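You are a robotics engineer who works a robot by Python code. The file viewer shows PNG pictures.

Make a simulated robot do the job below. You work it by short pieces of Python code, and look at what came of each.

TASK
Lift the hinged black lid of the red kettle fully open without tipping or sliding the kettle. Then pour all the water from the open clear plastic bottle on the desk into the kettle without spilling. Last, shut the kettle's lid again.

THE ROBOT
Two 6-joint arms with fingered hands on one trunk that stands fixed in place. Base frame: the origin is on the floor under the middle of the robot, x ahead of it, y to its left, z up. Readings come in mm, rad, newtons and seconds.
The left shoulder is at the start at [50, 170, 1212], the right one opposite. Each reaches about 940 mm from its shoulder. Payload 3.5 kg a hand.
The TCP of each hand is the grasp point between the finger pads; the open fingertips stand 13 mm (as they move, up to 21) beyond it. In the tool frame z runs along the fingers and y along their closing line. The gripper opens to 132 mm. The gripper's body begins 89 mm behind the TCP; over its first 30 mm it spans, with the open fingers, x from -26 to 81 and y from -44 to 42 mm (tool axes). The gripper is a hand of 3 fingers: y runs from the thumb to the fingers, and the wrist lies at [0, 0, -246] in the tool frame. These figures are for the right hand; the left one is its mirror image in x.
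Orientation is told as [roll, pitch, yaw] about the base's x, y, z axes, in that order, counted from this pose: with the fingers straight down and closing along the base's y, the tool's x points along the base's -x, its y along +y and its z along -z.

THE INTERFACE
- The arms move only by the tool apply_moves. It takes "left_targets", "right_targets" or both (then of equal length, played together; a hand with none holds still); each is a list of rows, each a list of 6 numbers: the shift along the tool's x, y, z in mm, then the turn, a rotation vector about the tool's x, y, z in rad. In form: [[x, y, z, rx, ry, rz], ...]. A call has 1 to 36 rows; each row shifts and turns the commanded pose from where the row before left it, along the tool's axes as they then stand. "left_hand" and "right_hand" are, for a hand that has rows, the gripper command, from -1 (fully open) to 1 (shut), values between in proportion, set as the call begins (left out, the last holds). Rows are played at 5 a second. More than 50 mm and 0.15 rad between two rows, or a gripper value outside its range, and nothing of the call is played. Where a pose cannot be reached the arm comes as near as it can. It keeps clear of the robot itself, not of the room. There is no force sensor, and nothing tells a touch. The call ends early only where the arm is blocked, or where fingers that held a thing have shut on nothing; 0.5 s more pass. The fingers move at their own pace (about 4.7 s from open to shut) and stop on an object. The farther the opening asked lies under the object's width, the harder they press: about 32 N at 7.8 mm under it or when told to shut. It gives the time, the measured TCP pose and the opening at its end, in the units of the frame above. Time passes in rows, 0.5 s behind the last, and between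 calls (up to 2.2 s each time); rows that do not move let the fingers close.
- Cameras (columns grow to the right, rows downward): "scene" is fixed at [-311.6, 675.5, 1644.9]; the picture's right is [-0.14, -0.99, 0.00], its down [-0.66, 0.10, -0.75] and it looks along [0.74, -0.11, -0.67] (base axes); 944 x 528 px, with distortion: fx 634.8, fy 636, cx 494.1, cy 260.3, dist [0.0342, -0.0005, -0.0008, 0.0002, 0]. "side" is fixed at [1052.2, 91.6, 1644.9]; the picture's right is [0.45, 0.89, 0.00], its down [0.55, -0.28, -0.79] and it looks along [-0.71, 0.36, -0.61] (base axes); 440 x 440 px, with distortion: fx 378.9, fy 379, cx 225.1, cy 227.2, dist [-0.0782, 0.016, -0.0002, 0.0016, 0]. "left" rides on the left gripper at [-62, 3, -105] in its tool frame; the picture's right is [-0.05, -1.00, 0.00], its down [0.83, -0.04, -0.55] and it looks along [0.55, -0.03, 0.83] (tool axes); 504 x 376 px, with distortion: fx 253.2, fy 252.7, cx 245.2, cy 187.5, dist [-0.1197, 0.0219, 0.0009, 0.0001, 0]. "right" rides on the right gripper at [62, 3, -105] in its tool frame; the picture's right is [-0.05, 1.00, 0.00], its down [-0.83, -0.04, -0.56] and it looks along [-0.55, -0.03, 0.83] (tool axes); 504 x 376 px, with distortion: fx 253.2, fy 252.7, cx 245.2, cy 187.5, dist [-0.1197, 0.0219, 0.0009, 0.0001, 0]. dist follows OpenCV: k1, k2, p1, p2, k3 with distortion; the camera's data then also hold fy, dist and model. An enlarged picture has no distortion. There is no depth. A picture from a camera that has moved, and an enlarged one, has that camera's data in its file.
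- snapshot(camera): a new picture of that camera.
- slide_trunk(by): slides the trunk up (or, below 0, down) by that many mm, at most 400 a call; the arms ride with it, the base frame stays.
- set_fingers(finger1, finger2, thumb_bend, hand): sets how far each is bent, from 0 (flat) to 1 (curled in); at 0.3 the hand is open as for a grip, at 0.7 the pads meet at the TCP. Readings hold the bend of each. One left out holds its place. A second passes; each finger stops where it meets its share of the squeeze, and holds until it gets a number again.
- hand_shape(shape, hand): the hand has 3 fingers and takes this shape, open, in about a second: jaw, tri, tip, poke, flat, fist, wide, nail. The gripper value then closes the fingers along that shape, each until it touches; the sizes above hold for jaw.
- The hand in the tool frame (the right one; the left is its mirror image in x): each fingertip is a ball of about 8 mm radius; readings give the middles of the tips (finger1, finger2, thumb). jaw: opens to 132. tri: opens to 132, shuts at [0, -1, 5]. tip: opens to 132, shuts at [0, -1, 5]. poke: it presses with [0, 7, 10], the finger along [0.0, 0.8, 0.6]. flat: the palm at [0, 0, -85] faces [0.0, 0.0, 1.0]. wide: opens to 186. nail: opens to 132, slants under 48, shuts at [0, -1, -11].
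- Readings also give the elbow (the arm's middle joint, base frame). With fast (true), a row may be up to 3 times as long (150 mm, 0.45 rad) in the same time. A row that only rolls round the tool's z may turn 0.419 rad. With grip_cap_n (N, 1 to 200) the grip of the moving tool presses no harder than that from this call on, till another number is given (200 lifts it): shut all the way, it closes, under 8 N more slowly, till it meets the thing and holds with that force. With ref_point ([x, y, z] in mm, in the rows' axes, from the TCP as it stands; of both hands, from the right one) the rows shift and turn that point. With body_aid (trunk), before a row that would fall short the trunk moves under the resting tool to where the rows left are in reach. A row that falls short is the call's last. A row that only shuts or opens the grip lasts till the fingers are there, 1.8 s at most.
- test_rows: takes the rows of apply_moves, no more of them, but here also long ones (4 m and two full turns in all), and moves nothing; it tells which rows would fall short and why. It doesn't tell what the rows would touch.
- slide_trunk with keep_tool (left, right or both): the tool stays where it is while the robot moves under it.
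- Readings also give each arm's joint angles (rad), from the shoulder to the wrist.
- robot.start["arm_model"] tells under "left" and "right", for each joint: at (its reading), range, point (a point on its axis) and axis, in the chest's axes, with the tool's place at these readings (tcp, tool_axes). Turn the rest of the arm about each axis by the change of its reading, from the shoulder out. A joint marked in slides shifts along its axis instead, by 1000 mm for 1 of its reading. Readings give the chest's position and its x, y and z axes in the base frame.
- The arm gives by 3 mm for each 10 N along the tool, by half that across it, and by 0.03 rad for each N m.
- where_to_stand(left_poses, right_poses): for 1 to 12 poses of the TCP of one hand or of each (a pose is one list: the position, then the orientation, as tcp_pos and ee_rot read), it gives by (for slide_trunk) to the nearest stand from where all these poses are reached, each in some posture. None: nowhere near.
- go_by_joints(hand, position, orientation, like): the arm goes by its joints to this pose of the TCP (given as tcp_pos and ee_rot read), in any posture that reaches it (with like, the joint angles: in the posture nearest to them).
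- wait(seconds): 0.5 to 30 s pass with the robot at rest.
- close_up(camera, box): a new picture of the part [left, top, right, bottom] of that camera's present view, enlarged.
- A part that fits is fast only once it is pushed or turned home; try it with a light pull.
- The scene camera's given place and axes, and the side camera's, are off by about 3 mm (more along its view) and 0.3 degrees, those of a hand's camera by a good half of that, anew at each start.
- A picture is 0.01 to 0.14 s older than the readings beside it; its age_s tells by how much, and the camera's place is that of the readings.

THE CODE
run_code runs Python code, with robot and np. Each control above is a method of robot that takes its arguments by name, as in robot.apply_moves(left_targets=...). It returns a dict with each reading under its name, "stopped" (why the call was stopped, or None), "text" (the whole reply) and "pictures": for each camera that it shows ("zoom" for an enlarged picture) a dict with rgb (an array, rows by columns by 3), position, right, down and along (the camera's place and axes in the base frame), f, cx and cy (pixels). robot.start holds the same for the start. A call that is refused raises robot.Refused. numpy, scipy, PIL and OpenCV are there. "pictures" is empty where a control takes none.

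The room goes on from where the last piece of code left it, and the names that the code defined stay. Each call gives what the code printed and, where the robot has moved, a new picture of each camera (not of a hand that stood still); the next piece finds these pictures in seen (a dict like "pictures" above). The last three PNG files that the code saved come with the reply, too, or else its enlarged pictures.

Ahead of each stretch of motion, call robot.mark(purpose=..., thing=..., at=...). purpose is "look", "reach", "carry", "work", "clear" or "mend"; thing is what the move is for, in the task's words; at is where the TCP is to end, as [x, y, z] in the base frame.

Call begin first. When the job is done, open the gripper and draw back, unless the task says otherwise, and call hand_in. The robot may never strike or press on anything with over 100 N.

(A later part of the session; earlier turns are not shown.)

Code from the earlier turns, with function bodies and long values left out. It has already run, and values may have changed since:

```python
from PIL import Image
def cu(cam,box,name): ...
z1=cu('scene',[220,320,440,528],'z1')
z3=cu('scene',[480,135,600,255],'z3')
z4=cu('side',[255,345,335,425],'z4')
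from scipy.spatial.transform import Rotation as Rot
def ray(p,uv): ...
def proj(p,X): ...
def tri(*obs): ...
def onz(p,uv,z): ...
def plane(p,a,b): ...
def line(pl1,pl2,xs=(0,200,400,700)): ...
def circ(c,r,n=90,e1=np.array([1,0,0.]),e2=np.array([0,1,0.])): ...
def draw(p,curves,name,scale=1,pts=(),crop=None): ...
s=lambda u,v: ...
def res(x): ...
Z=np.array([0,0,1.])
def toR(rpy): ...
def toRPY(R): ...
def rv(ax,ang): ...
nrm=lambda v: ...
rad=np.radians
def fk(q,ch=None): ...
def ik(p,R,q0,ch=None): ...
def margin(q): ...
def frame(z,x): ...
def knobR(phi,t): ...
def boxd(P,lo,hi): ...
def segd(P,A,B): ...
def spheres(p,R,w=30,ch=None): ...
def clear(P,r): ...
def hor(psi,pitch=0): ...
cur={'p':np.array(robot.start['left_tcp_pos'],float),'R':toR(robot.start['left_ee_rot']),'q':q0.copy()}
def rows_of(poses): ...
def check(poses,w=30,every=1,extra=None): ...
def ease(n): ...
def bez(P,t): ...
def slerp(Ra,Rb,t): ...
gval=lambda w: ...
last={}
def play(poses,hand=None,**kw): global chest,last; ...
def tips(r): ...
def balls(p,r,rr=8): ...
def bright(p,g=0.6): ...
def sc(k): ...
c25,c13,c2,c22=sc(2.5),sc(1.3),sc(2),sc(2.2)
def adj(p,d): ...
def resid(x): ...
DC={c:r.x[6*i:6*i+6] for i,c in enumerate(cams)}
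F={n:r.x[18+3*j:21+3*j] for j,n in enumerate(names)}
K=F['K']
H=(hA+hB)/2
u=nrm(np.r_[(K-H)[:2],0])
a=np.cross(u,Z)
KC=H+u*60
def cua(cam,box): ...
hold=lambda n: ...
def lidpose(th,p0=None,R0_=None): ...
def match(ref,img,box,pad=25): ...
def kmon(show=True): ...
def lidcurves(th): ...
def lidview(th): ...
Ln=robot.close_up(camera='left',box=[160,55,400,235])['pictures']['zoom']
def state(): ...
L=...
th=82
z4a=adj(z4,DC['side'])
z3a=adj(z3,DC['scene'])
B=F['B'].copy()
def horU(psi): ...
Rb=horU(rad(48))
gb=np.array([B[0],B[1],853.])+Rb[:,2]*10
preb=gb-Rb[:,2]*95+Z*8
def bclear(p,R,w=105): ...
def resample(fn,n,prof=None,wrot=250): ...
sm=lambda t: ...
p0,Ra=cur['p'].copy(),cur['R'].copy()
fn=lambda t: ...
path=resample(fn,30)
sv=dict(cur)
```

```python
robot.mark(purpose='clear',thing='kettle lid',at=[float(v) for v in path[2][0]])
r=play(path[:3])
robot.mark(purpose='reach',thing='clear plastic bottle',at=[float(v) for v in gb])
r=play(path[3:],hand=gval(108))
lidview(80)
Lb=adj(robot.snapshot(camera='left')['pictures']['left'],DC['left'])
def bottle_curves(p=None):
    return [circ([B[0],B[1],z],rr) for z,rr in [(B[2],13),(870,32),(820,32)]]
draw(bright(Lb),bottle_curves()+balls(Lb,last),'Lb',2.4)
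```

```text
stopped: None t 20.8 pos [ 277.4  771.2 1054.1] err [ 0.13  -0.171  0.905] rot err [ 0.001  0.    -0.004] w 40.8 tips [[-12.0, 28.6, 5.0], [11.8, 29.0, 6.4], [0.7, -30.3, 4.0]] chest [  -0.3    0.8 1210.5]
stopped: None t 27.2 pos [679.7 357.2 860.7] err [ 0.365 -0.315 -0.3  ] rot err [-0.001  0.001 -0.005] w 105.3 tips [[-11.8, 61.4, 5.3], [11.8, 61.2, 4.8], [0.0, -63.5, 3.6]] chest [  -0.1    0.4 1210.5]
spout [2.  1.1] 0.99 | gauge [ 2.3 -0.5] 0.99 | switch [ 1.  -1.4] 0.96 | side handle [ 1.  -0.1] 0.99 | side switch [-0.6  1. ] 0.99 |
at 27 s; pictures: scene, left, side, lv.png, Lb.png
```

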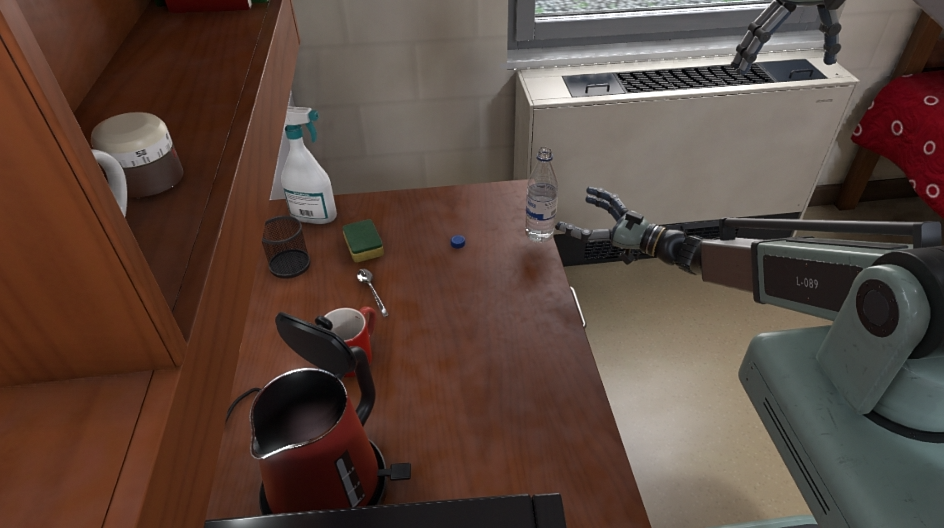

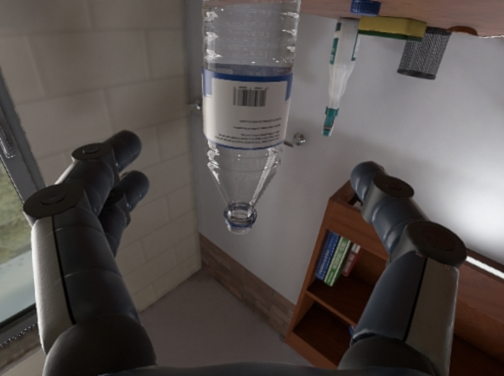

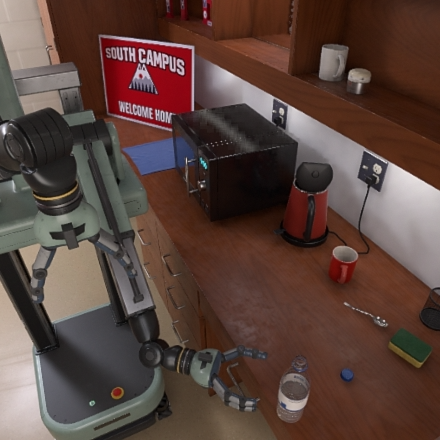

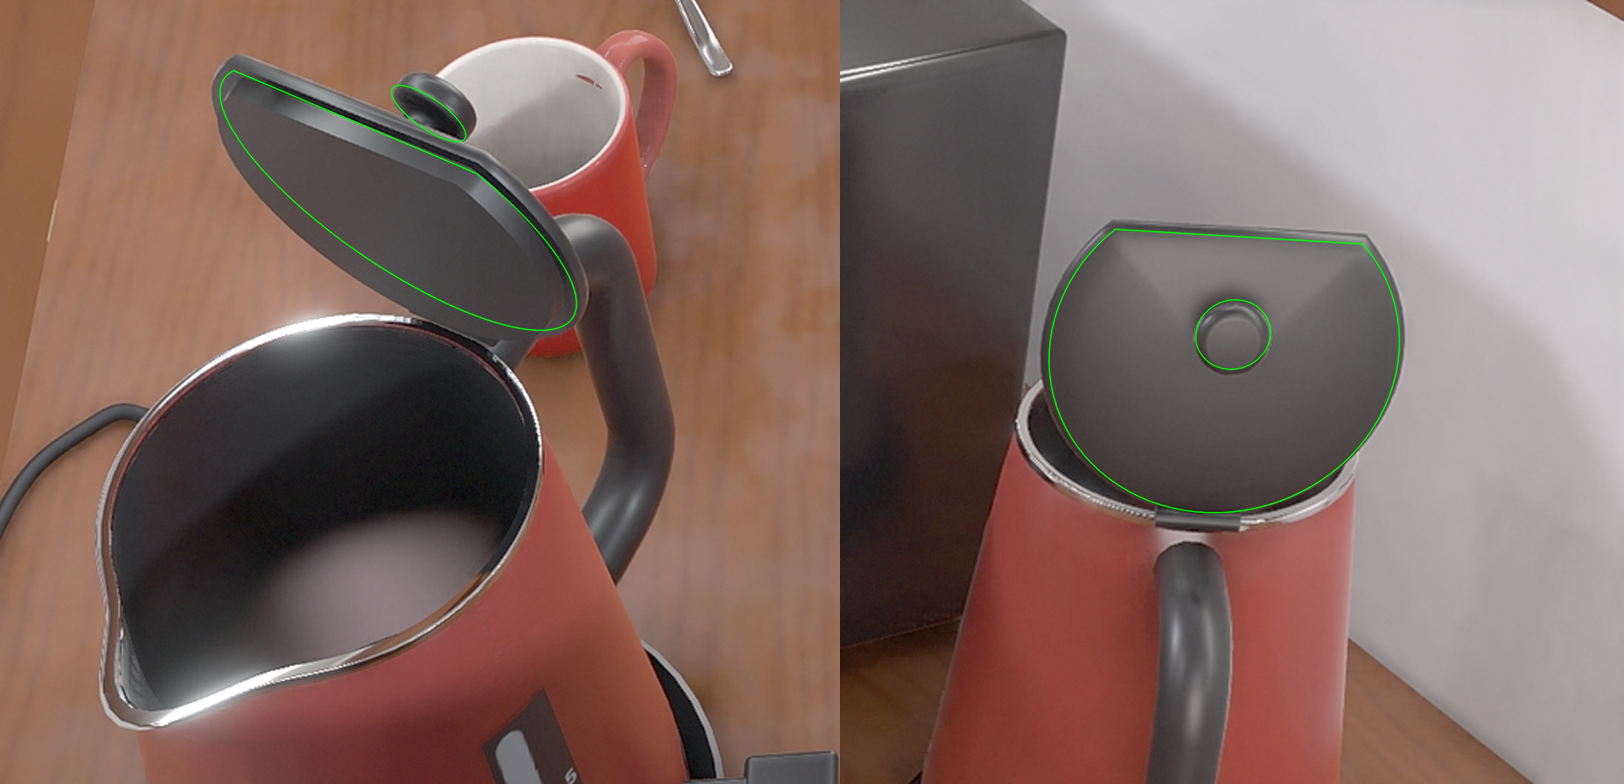

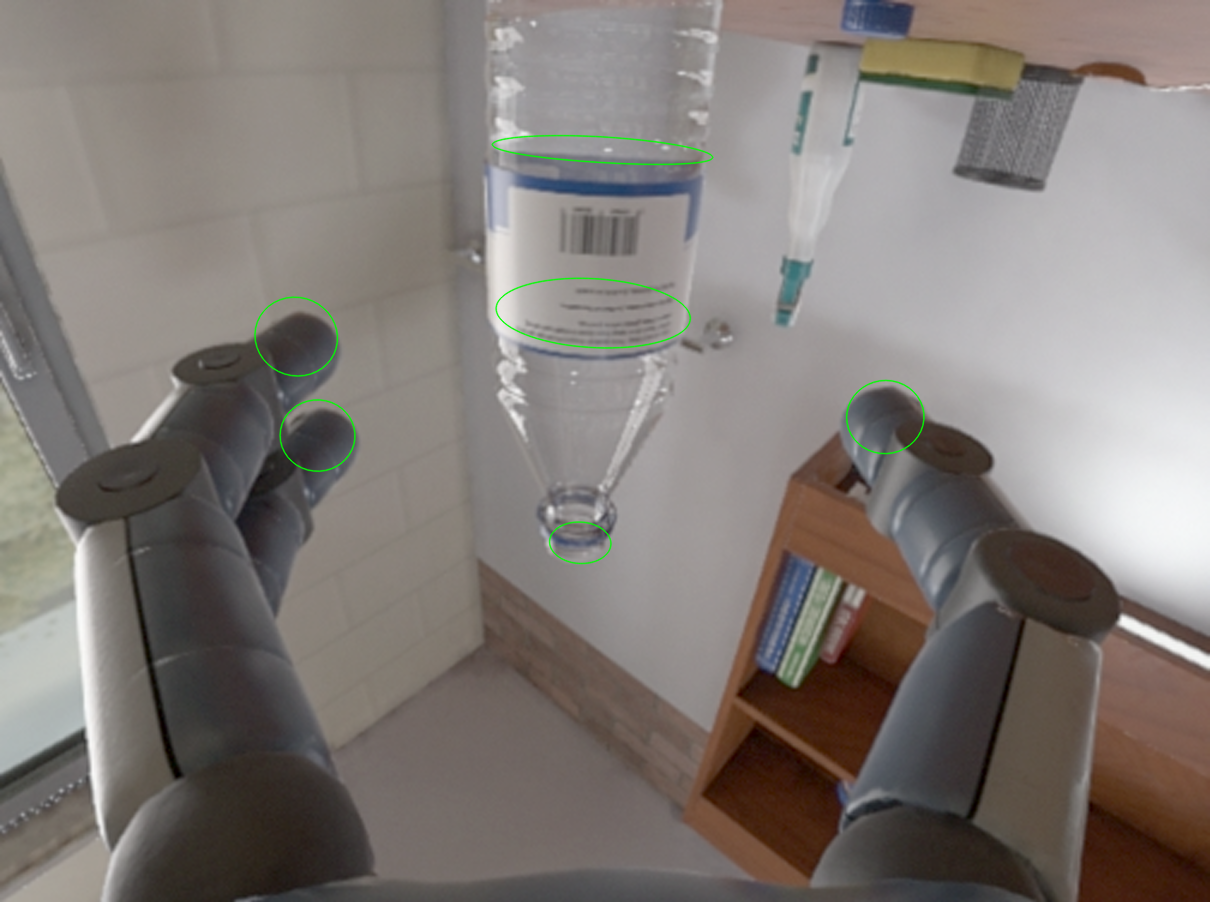

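```python
gb=np.array([B[0],B[1],852.])+Rb[:,2]*10+Rb[:,1]*1.5
p0=cur['p'].copy()
r=play([(p0+(gb-p0)*t,Rb) for t in ease(8)],hand=gval(86))
Lb=adj(robot.snapshot(camera='left')['pictures']['left'],DC['left'])
draw(bright(Lb),bottle_curves()+balls(Lb,last),'Lb',2)
sb=cua('side',[235,335,335,435]);draw(bright(sb),[],'sb',2)
```

```text
stopped: None t 29.3 pos [744.8 427.5 852.1] err [0.783 0.39  0.1  ] rot err [-0.002  0.002 -0.004] w 84.6 tips [[-12.3, 50.0, 5.2], [12.2, 51.2, 4.8], [-0.1, -52.5, 4.2]] chest [   0.     0.5 1210.5]
at 29 s; pictures: scene, left, side, Lb.png, sb.png
```

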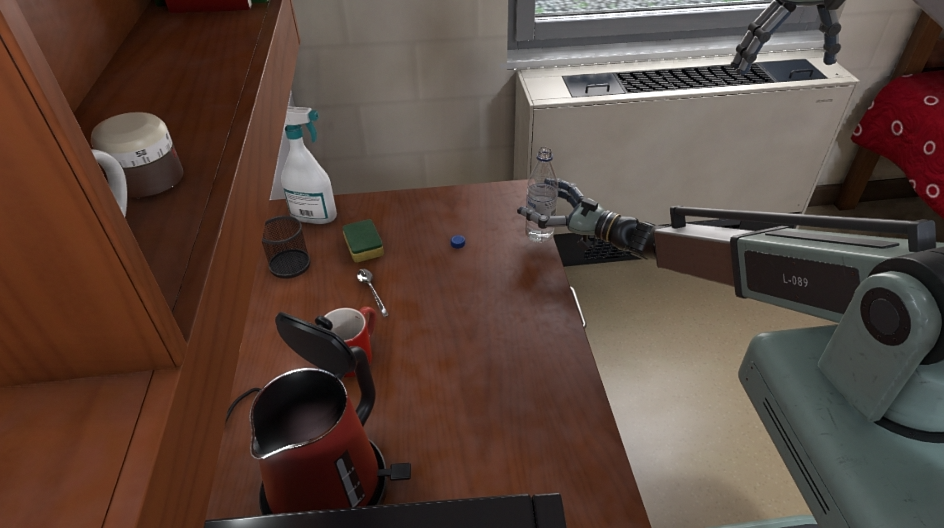

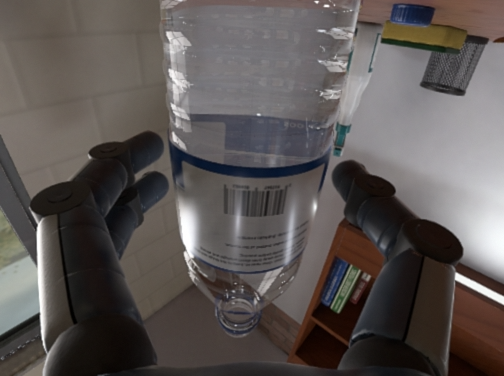

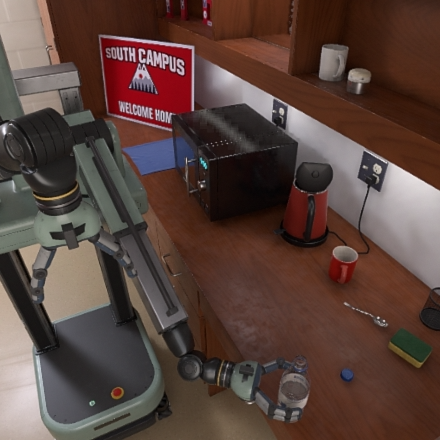

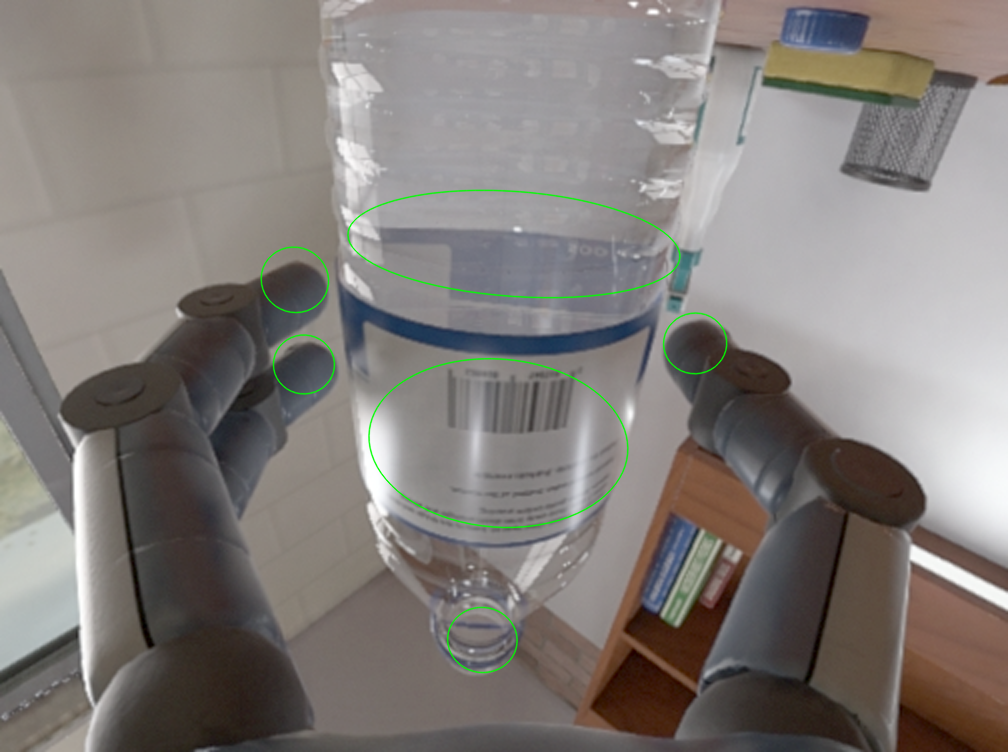

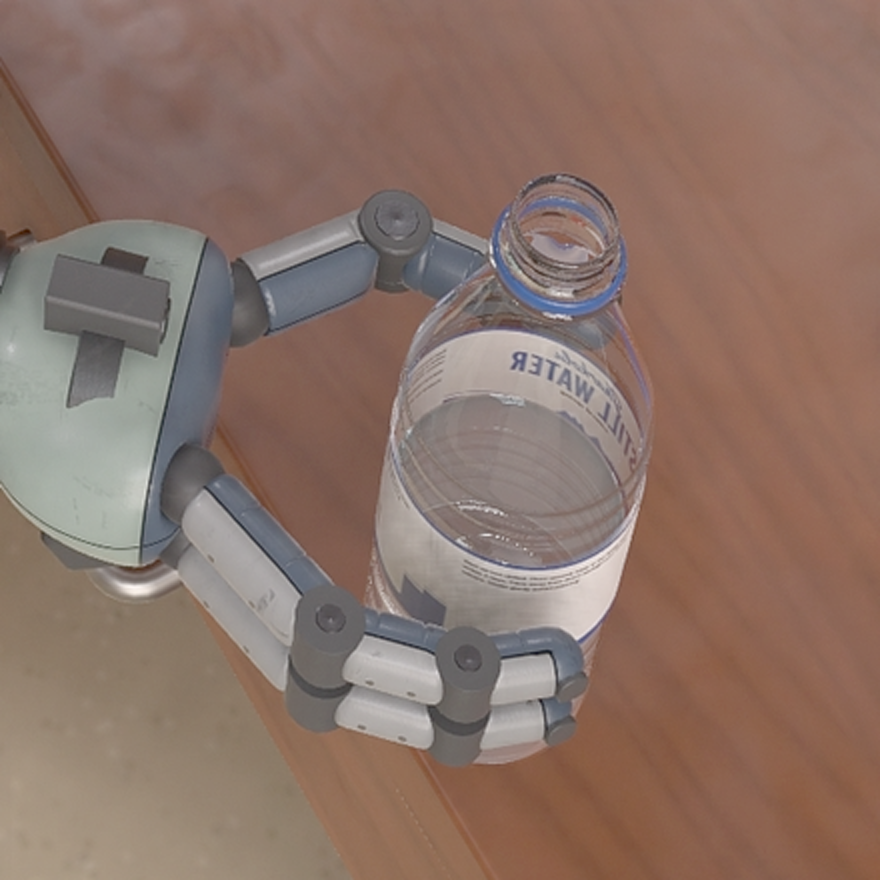

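```python
r=play(hold(1),hand=1,grip_cap_n=20)
Lb=adj(robot.snapshot(camera='left')['pictures']['left'],DC['left'])
draw(bright(Lb),bottle_curves()+balls(Lb,last),'Lb',2)
sb=cua('side',[235,335,335,435]);draw(bright(sb),bottle_curves(),'sb',2)
sb2=cua('scene',[480,135,600,255]);draw(bright(sb2),bottle_curves(),'sb2',1)
```

```text
stopped: None t 31.5 pos [745.  427.7 852.2] err [0.983 0.59  0.2  ] rot err [-0.001  0.001 -0.005] w 49.4 tips [[-12.1, 32.0, 5.0], [12.3, 31.5, 4.2], [-0.5, -33.1, 3.9]] chest [   0.     0.5 1210.5]
at 32 s; pictures: scene, left, side, Lb.png, sb.png, sb2.png
```

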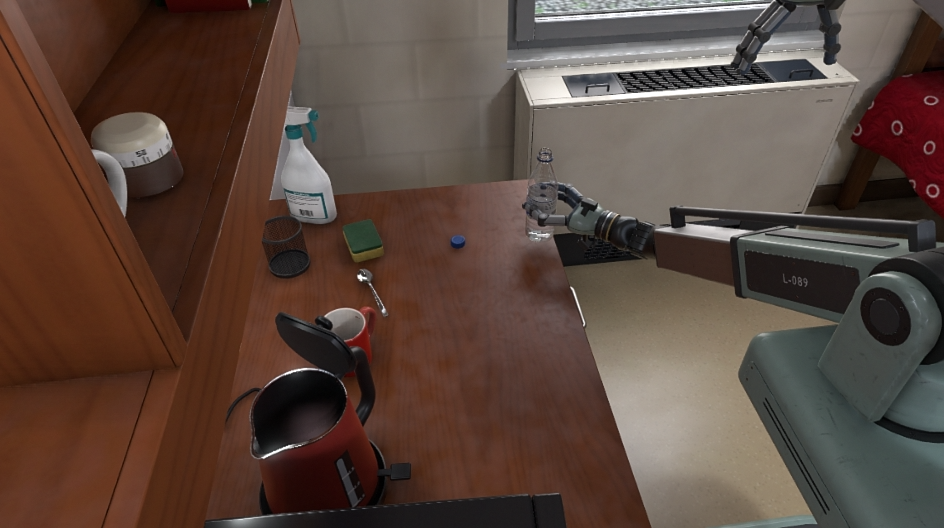

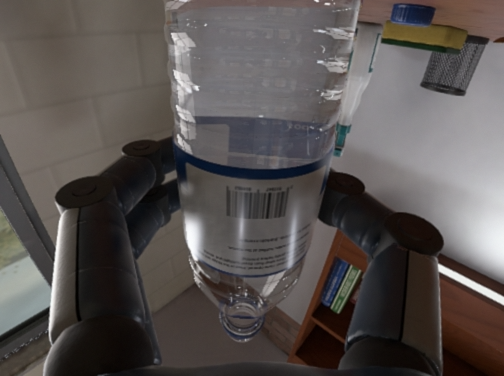

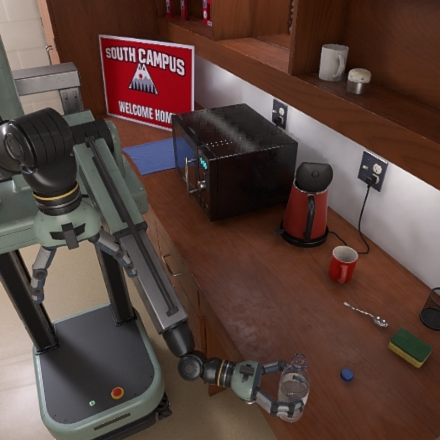

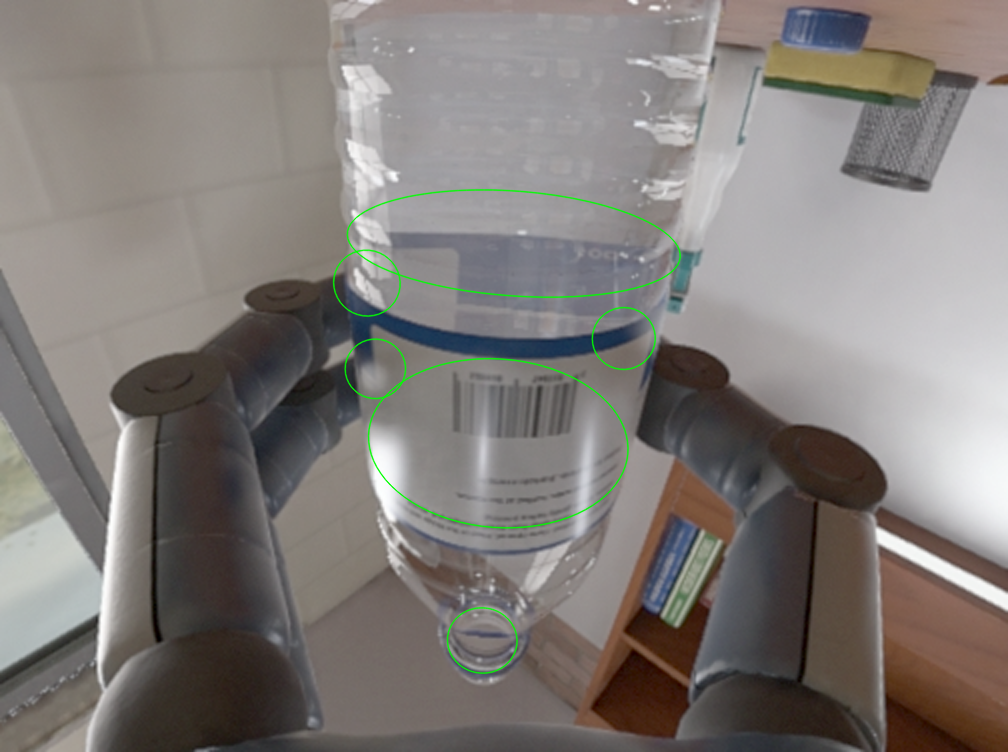

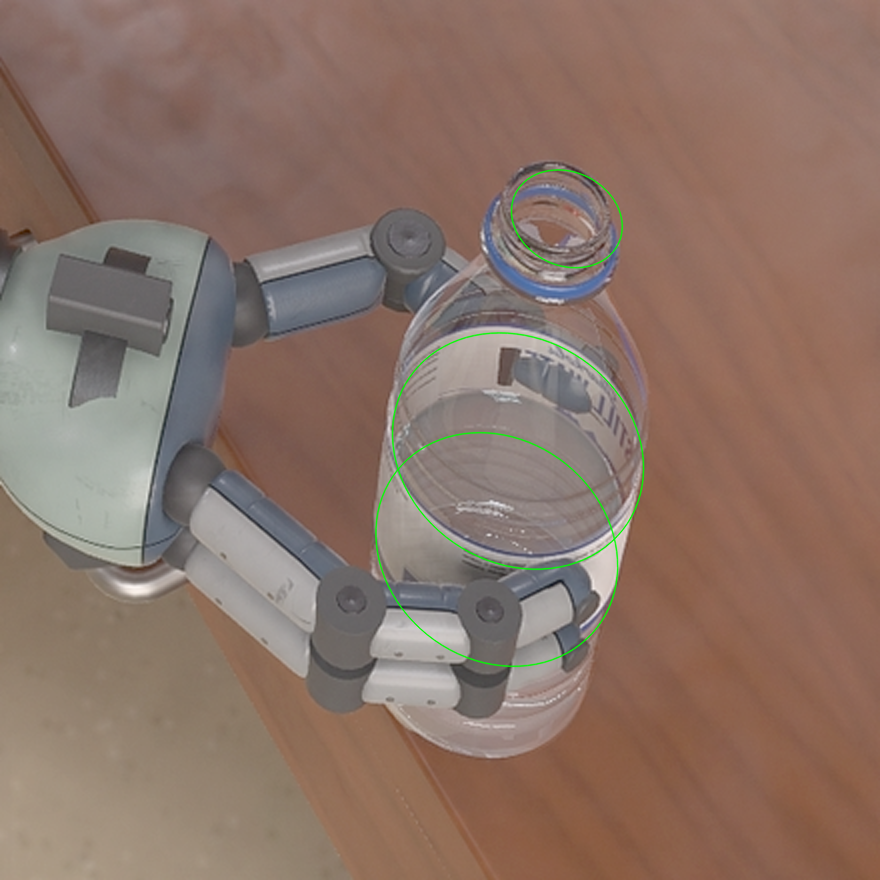

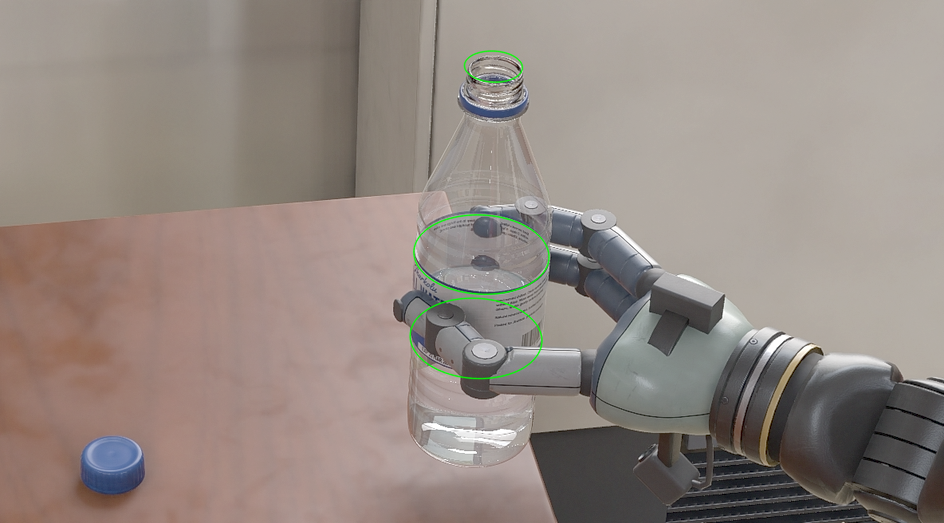

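```python
Bm,e=tri((sb,c2(553,212)),(sb2,(494,69)),(Lb,c2(484,650)));print(Bm,e)
mt=Rb.T@(Bm-gb);print('mouth in tool',mt)
Lb_ref=Lb
bt=np.array([-90.,-1.5,-11.]);axt=nrm(mt-bt);print(axt)
prof=[(0,13.5),(16,17),(24,14.5),(42,21),(60,27),(80,32),(110,32),(140,32),(170,32),(200,32),(211,30)]
e1=nrm(np.cross(axt,[0,0,1]));e2=np.cross(axt,e1)
BP=np.vstack([circ(mt-axt*s_,r_,16,e1,e2) for s_,r_ in prof])
Q80=rv(a,rad(81))
LP=np.vstack([circ(KC+Z*h,r_,40) for h,r_ in((7,58),(-4,53),(-4,30),(-4,5),(13,35),(16,10))]);LP=LP[(LP-H)@u<105];LP=np.vstack([LP,circ(K+Z*3,12,12)]);LP=H+(LP-H)@Q80.T
KP=np.vstack([circ([KC[0],KC[1],z_],58+(971-z_)*0.1,60) for z_ in np.arange(971,770,-10)]+[[KC+u*82+Z*3]])
from scipy.spatial import cKDTree
tL,tK=cKDTree(LP),cKDTree(KP)
def pclear(p,R):
    P,r=spheres(p,R,64);Pb=p+BP@R.T
    A=np.vstack([P,Pb,[p+R@np.array([38,0,-112.])]]);rr=np.r_[r,np.zeros(len(Pb)),18]
    c=clear(Pb,np.zeros(len(Pb)))
    return dict(lid=int((tL.query(A)[0]-rr).min()),ket=int((tK.query(A)[0]-rr).min()),bmw=c['mw'],bdesk=c['desk'],tilt=int(round(np.degrees(np.arccos((R@axt)[2])))))
hd=rad(63);d=np.array([np.cos(hd),np.sin(hd),0]);psiP=hd+np.pi/2
lipt=mt+np.array([0,12,0.])
def Rof(psi,tl):
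    R=horU(psi);return rv(R[:,2],rad(tl))@R
lipxy=KC+u*9-a*16
def pourpose(tl):
    R=Rof(psiP,tl);L_=lipxy.copy();L_[2]=np.interp(tl,[70,85,100,125],[1009,998,992,990]);L_+=d*np.interp(tl,[70,85,125],[-6,0,4]);return L_-R@lipt,R
print(Rof(psiP,90)[:,0],d,Rof(psiP,90)[:,1])
pE=pourpose(70)[0];print(pE)
ctrl=[gb,gb+Z*130,[560,520,950],[260,640,960],[125,665,965],pE]
def carry(t): return bez(ctrl,t),Rof(rad(48)+(psiP-rad(48))*sm((t-0.08)/0.72),70*np.clip((t-0.62)/0.38,0,1)**1.7)
cpath=resample(carry,36)
check(cpath,w=64,every=2,extra=pclear)
for tl in (70,80,90,100,110,125,135): print(tl,pourpose(tl)[0],clear(*spheres(*pourpose(tl),64)),pclear(*pourpose(tl)))
```

```text
[733.305 419.277 973.692] [0.7, 1.5, 1.3]
mouth in tool [121.692  -2.719 -12.989]
[ 1.    -0.006 -0.009]
[0.454 0.891 0.   ] [0.454 0.891 0.   ] [ 0.  0. -1.]
[112.522 736.556 976.1  ]
n 36 max step 33.8 0.115
0 [744. 427. 861.] [ 0.14  0.99  0.    0.22 -2.15 -0.88  0.8 ] 0.061 {'hutch': 505, 'mw': 384, 'desk': 34, 'handle': 504, 'mug': 398} {'lid': 510, 'ket': 532, 'bmw': 695, 'bdesk': 9, 'tilt': 1}
2 [737. 431. 887.] [ 0.15  1.02  0.    0.2  -2.14 -0.85  0.77] 0.08 {'hutch': 486, 'mw': 376, 'desk': 51, 'handle': 502, 'mug': 393} {'lid': 507, 'ket': 531, 'bmw': 688, 'bdesk': 35, 'tilt': 1}
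4 [713. 442. 915.] [ 0.17  1.04  0.    0.17 -2.11 -0.85  0.73] 0.109 {'hutch': 461, 'mw': 361, 'desk': 72, 'handle': 480, 'mug': 375} {'lid': 503, 'ket': 527, 'bmw': 663, 'bdesk': 63, 'tilt': 1}
6 [677. 459. 932.] [ 0.17  1.06  0.    0.15 -2.01 -0.92  0.66] 0.13 {'hutch': 440, 'mw': 352, 'desk': 86, 'handle': 446, 'mug': 346} {'lid': 501, 'ket': 503, 'bmw': 626, 'bdesk': 80, 'tilt': 1}
8 [635. 478. 942.] [ 0.18  1.07  0.    0.14 -1.9  -1.04  0.6 ] 0.136 {'hutch': 422, 'mw': 347, 'desk': 95, 'handle': 405, 'mug': 315} {'lid': 461, 'ket': 462, 'bmw': 583, 'bdesk': 90, 'tilt': 1}
10 [587. 499. 949.] [ 0.19  1.07  0.    0.13 -1.79 -1.18  0.54] 0.13 {'hutch': 407, 'mw': 343, 'desk': 101, 'handle': 359, 'mug': 286} {'lid': 413, 'ket': 416, 'bmw': 536, 'bdesk': 97, 'tilt': 1}
12 [535. 521. 953.] [ 0.22  1.08  0.    0.13 -1.7  -1.33  0.51] 0.129 {'hutch': 389, 'mw': 338, 'desk': 106, 'handle': 313, 'mug': 260} {'lid': 366, 'ket': 368, 'bmw': 485, 'bdesk': 101, 'tilt': 1}
14 [479. 545. 956.] [ 0.27  1.09  0.    0.13 -1.62 -1.48  0.48] 0.132 {'hutch': 361, 'mw': 329, 'desk': 109, 'handle': 269, 'mug': 237} {'lid': 317, 'ket': 321, 'bmw': 432, 'bdesk': 104, 'tilt': 1}
16 [420. 569. 958.] [ 0.35  1.1   0.    0.14 -1.55 -1.62  0.47] 0.139 {'hutch': 335, 'mw': 315, 'desk': 111, 'handle': 229, 'mug': 197} {'lid': 267, 'ket': 268, 'bmw': 376, 'bdesk': 106, 'tilt': 1}
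18 [360. 594. 960.] [ 0.46  1.11  0.    0.15 -1.49 -1.73  0.47] 0.133 {'hutch': 310, 'mw': 294, 'desk': 112, 'handle': 176, 'mug': 174} {'lid': 213, 'ket': 214, 'bmw': 318, 'bdesk': 108, 'tilt': 1}
20 [297. 619. 962.] [ 0.58  1.12  0.    0.15 -1.46 -1.8   0.46] 0.125 {'hutch': 287, 'mw': 244, 'desk': 114, 'handle': 119, 'mug': 174} {'lid': 156, 'ket': 162, 'bmw': 257, 'bdesk': 110, 'tilt': 1}
22 [237. 645. 964.] [ 0.72  1.13  0.    0.16 -1.44 -1.84  0.36] 0.119 {'hutch': 269, 'mw': 188, 'desk': 116, 'handle': 90, 'mug': 184} {'lid': 99, 'ket': 108, 'bmw': 194, 'bdesk': 110, 'tilt': 5}
24 [186. 669. 966.] [ 0.83  1.13  0.    0.16 -1.45 -1.81  0.17] 0.12 {'hutch': 259, 'mw': 140, 'desk': 121, 'handle': 84, 'mug': 188} {'lid': 70, 'ket': 73, 'bmw': 138, 'bdesk': 110, 'tilt': 16}
26 [151. 689. 969.] [ 0.9   1.13  0.    0.15 -1.49 -1.75 -0.07] 0.127 {'hutch': 255, 'mw': 107, 'desk': 128, 'handle': 88, 'mug': 182} {'lid': 37, 'ket': 58, 'bmw': 96, 'bdesk': 115, 'tilt': 29}
28 [131. 705. 971.] [ 0.95  1.14  0.    0.15 -1.51 -1.7  -0.3 ] 0.128 {'hutch': 250, 'mw': 89, 'desk': 139, 'handle': 88, 'mug': 175} {'lid': 16, 'ket': 50, 'bmw': 69, 'bdesk': 124, 'tilt': 42}
30 [120. 717. 973.] [ 0.98  1.14  0.    0.15 -1.52 -1.68 -0.5 ] 0.124 {'hutch': 233, 'mw': 81, 'desk': 150, 'handle': 86, 'mug': 169} {'lid': 13, 'ket': 36, 'bmw': 54, 'bdesk': 135, 'tilt': 53}
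32 [115. 727. 975.] [ 1.    1.15  0.    0.16 -1.53 -1.66 -0.66] 0.12 {'hutch': 220, 'mw': 79, 'desk': 158, 'handle': 82, 'mug': 164} {'lid': 21, 'ket': 24, 'bmw': 46, 'bdesk': 146, 'tilt': 62}
34 [113. 734. 976.] [ 1.01  1.15  0.    0.16 -1.54 -1.65 -0.77] 0.116 {'hutch': 212, 'mw': 78, 'desk': 159, 'handle': 78, 'mug': 160} {'lid': 29, 'ket': 16, 'bmw': 43, 'bdesk': 154, 'tilt': 68}
35 [113. 737. 976.] [ 1.02  1.16  0.    0.16 -1.54 -1.65 -0.81] 0.115 {'hutch': 209, 'mw': 78, 'desk': 159, 'handle': 77, 'mug': 159} {'lid': 29, 'ket': 14, 'bmw': 42, 'bdesk': 157, 'tilt': 70}
every row is in reach
left fingertips at the last pose, as now bent (base frame): [[108.0, 740.0, 942.0], [118.0, 760.0, 950.0], [104.0, 730.0, 1007.0]]
70 [112.522 736.556 976.1  ] {'hutch': 209, 'mw': 78, 'desk': 159, 'handle': 77, 'mug': 159} {'lid': 29, 'ket': 14, 'bmw': 42, 'bdesk': 157, 'tilt': 70}
80 [112.555 736.62  989.675] {'hutch': 193, 'mw': 81, 'desk': 173, 'handle': 81, 'mug': 167} {'lid': 28, 'ket': 14, 'bmw': 41, 'bdesk': 184, 'tilt': 80}
90 [ 113.583  738.636 1005.281] {'hutch': 175, 'mw': 80, 'desk': 190, 'handle': 85, 'mug': 174} {'lid': 27, 'ket': 16, 'bmw': 41, 'bdesk': 213, 'tilt': 90}
100 [ 115.608  742.611 1022.272] {'hutch': 156, 'mw': 79, 'desk': 205, 'handle': 89, 'mug': 182} {'lid': 23, 'ket': 19, 'bmw': 43, 'bdesk': 224, 'tilt': 100}
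110 [ 119.263  749.786 1041.542] {'hutch': 134, 'mw': 80, 'desk': 224, 'handle': 93, 'mug': 189} {'lid': 20, 'ket': 26, 'bmw': 54, 'bdesk': 228, 'tilt': 110}
125 [ 127.58   766.107 1067.402] {'hutch': 103, 'mw': 85, 'desk': 253, 'handle': 99, 'mug': 196} {'lid': 15, 'ket': 36, 'bmw': 87, 'bdesk': 226, 'tilt': 125}
135 [ 134.332  779.36  1082.612] {'hutch': 84, 'mw': 92, 'desk': 268, 'handle': 103, 'mug': 200} {'lid': 11, 'ket': 39, 'bmw': 104, 'bdesk': 227, 'tilt': 135}
at 32 s; pictures: scene, side
```

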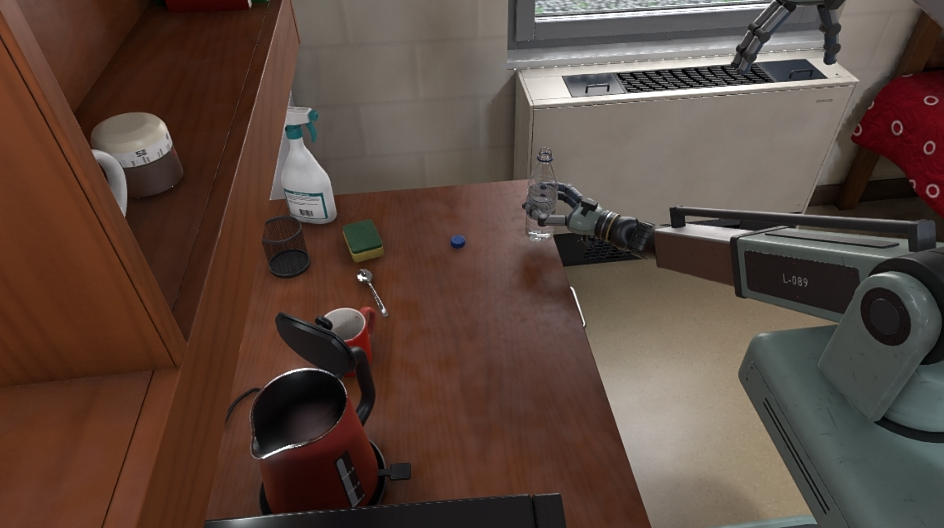

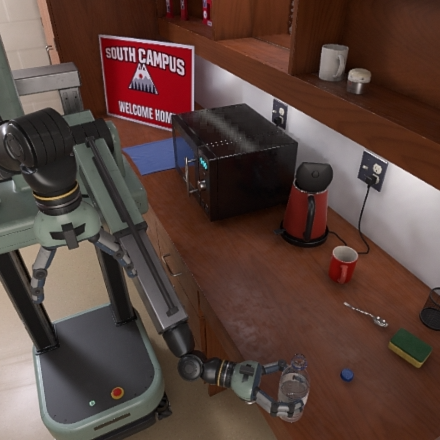

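```python
lipxy=KC+u*11-a*16
def pourpose(tl):
    R=Rof(psiP,tl);L_=lipxy.copy();L_[2]=np.interp(tl,[70,85,100,125],[1012,1000,992,989]);L_+=d*np.interp(tl,[70,85,125],[-6,0,3]);return L_-R@lipt,R
pE=pourpose(70)[0]
ctrl=[gb,gb+Z*130,[560,520,950],[240,640,962],[108,665,968],pE]
def carry(t): return bez(ctrl,t),Rof(rad(48)+(psiP-rad(48))*sm((t-0.08)/0.72),70*np.clip((t-0.68)/0.32,0,1)**1.8)
tA=0.72
pathA=resample(lambda t:carry(t*tA),30);pathB=resample(lambda t:carry(tA+t*(1-tA)),16)
cl=[pclear(*x) for x in pathA+pathB];print({k:min(c[k] for c in cl) for k in cl[0]})
assert min(c['lid'] for c in cl)>18
robot.mark(purpose='carry',thing='clear plastic bottle',at=[float(v) for v in pE])
r=play(pathA)
def bcurves(p=None,R=None):
    p=cur['p'] if p is None else p;R=cur['R'] if R is None else R
    return [p+circ(mt-axt*s_,r_,40,e1,e2)@R.T for s_,r_ in((0,13),(101,32),(205,32))]
Lb=adj(robot.snapshot(camera='left')['pictures']['left'],DC['left'])
print(match(Lb_ref['rgb'],Lb['rgb'],(220,180,295,225)))
draw(bright(Lb),bcurves(),'Lb',2)
sb2=cua('scene',[230,270,520,528]);draw(bright(sb2),bcurves(),'sb2',1.3)
```

```text
{'lid': 20, 'ket': 15, 'bmw': 40, 'bdesk': 8, 'tilt': 1}
stopped: None t 38.0 pos [212.1 651.  966. ] err [-1.689  1.424 -0.454] rot err [-0.002  0.002  0.001] w 49.0 tips [[-12.1, 32.0, 5.0], [11.3, 31.1, 5.2], [0.3, -33.2, 4.0]] chest [  -0.3    1.1 1210.5]
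(array([ 0.005, -2.835], dtype=float32), 0.76)
at 38 s; pictures: scene, left, side, Lb.png, sb2.png
```

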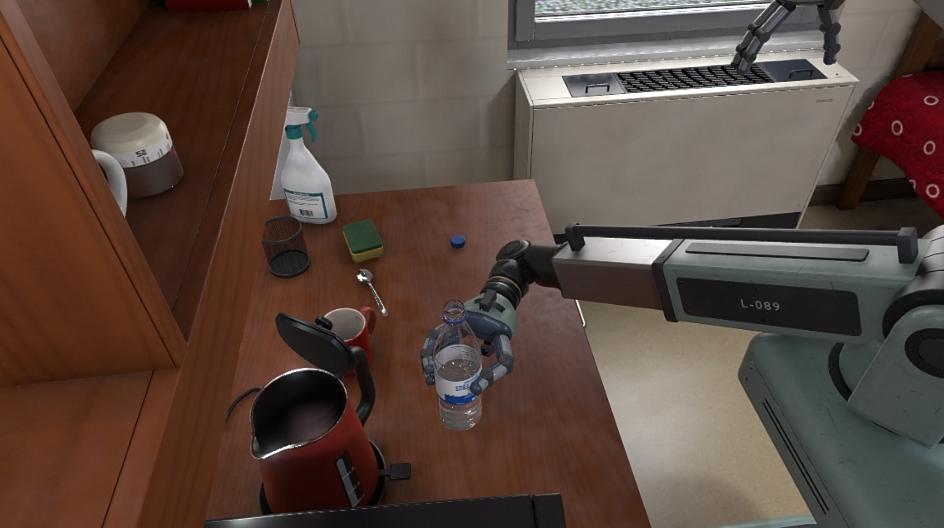

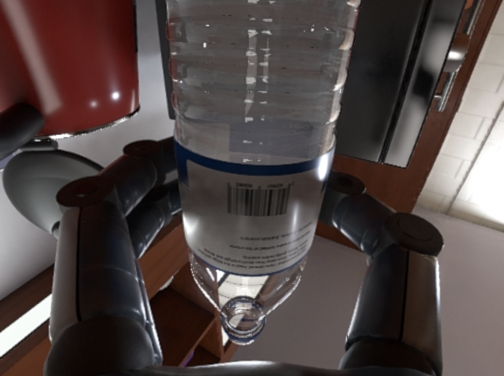

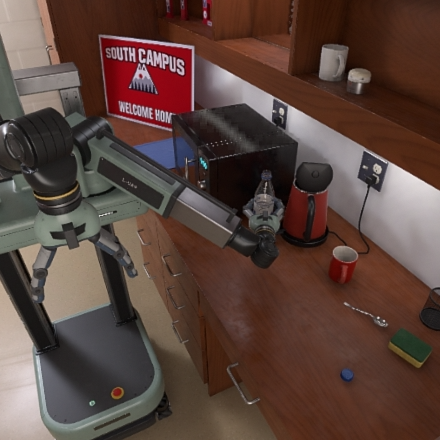

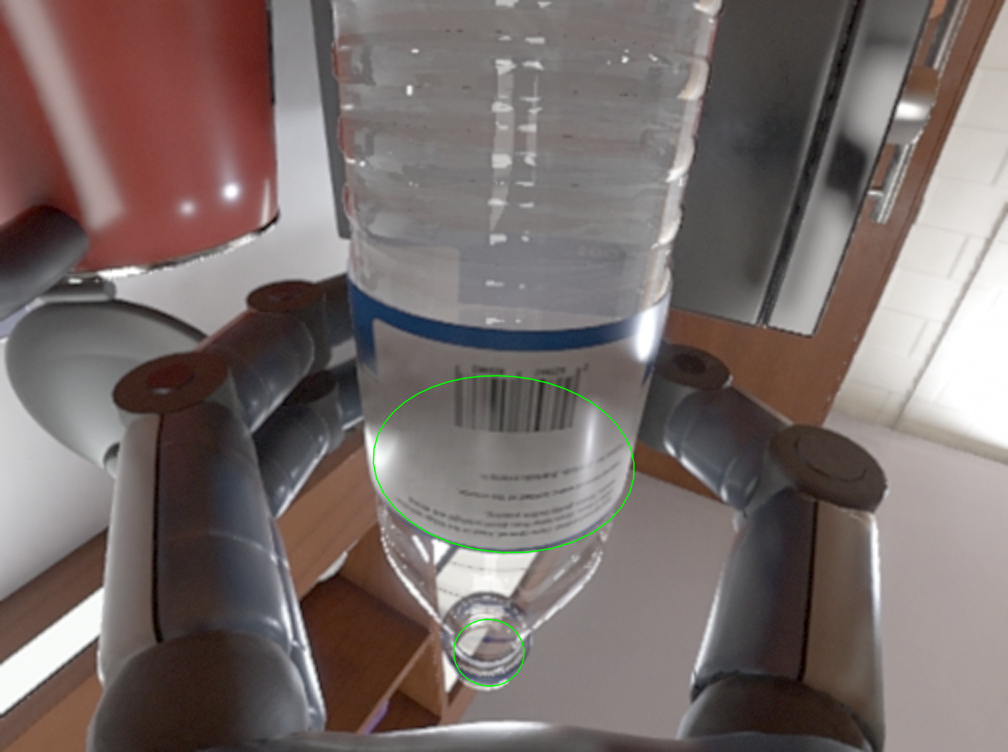

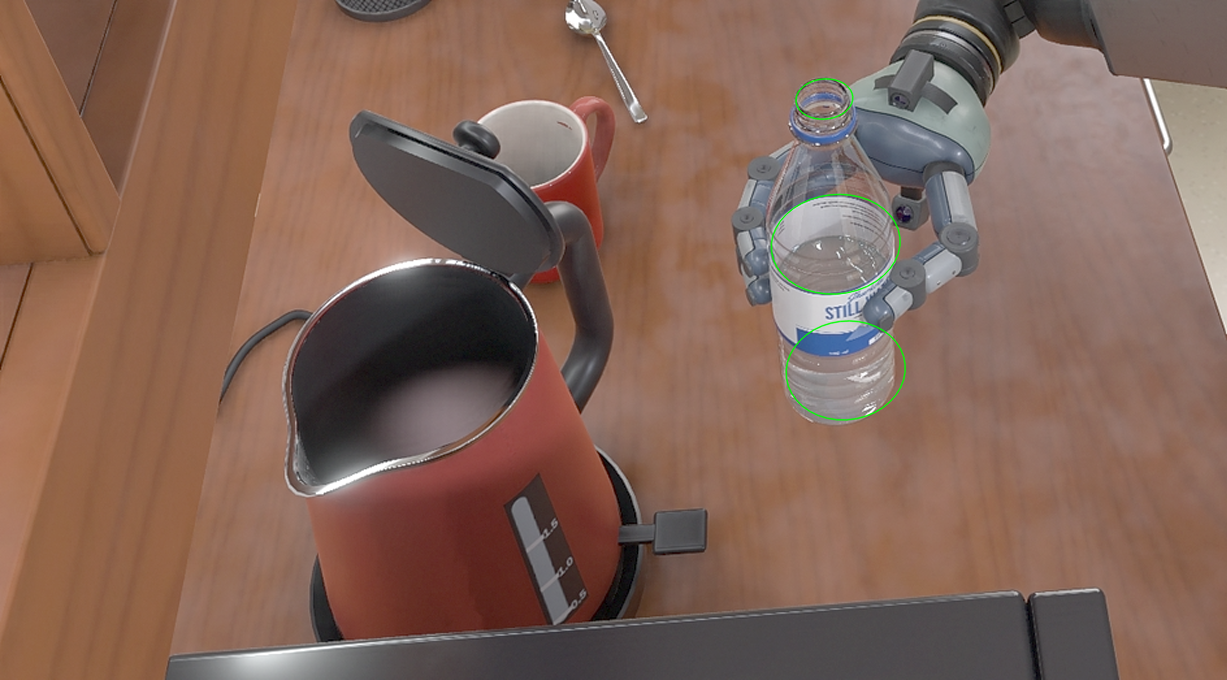

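```python
r=play(pathB)
def pview(name='pv',ov=True):
    p=cua('scene',[230,290,500,528]);q=cua('side',[235,135,345,245])
    A=draw(bright(p),bcurves() if ov else [],None,1.6,crop=(160,0,790,523));B_=draw(bright(q),bcurves() if ov else [],None,1.9)
    h=min(len(A),len(B_));Image.fromarray(np.hstack([A[:h],B_[:h]])).save(name+'.png')
    return p,q
pview();kmon()
Lb=adj(robot.snapshot(camera='left')['pictures']['left'],DC['left'])
draw(bright(Lb),bcurves()+[circ(KC,57)],'Lb',2);
```

```text
stopped: None t 41.7 pos [111.2 739.  979.4] err [0.32  1.303 0.3  ] rot err [-0.001 -0.002 -0.001] w 49.0 tips [[-12.1, 32.0, 5.0], [11.6, 32.6, 5.5], [0.7, -32.8, 4.4]] chest [  -0.4    1.2 1210.5]
spout [2.  1.1] 0.99 | gauge [2.2 0.1] 0.85 | switch [  7.8 -14.5] 0.46 | side handle [ 1.1 -0.2] 0.99 | side switch [0.8 2. ] 0.7 |
at 42 s; pictures: scene, left, side, pv.png, Lb.png
```

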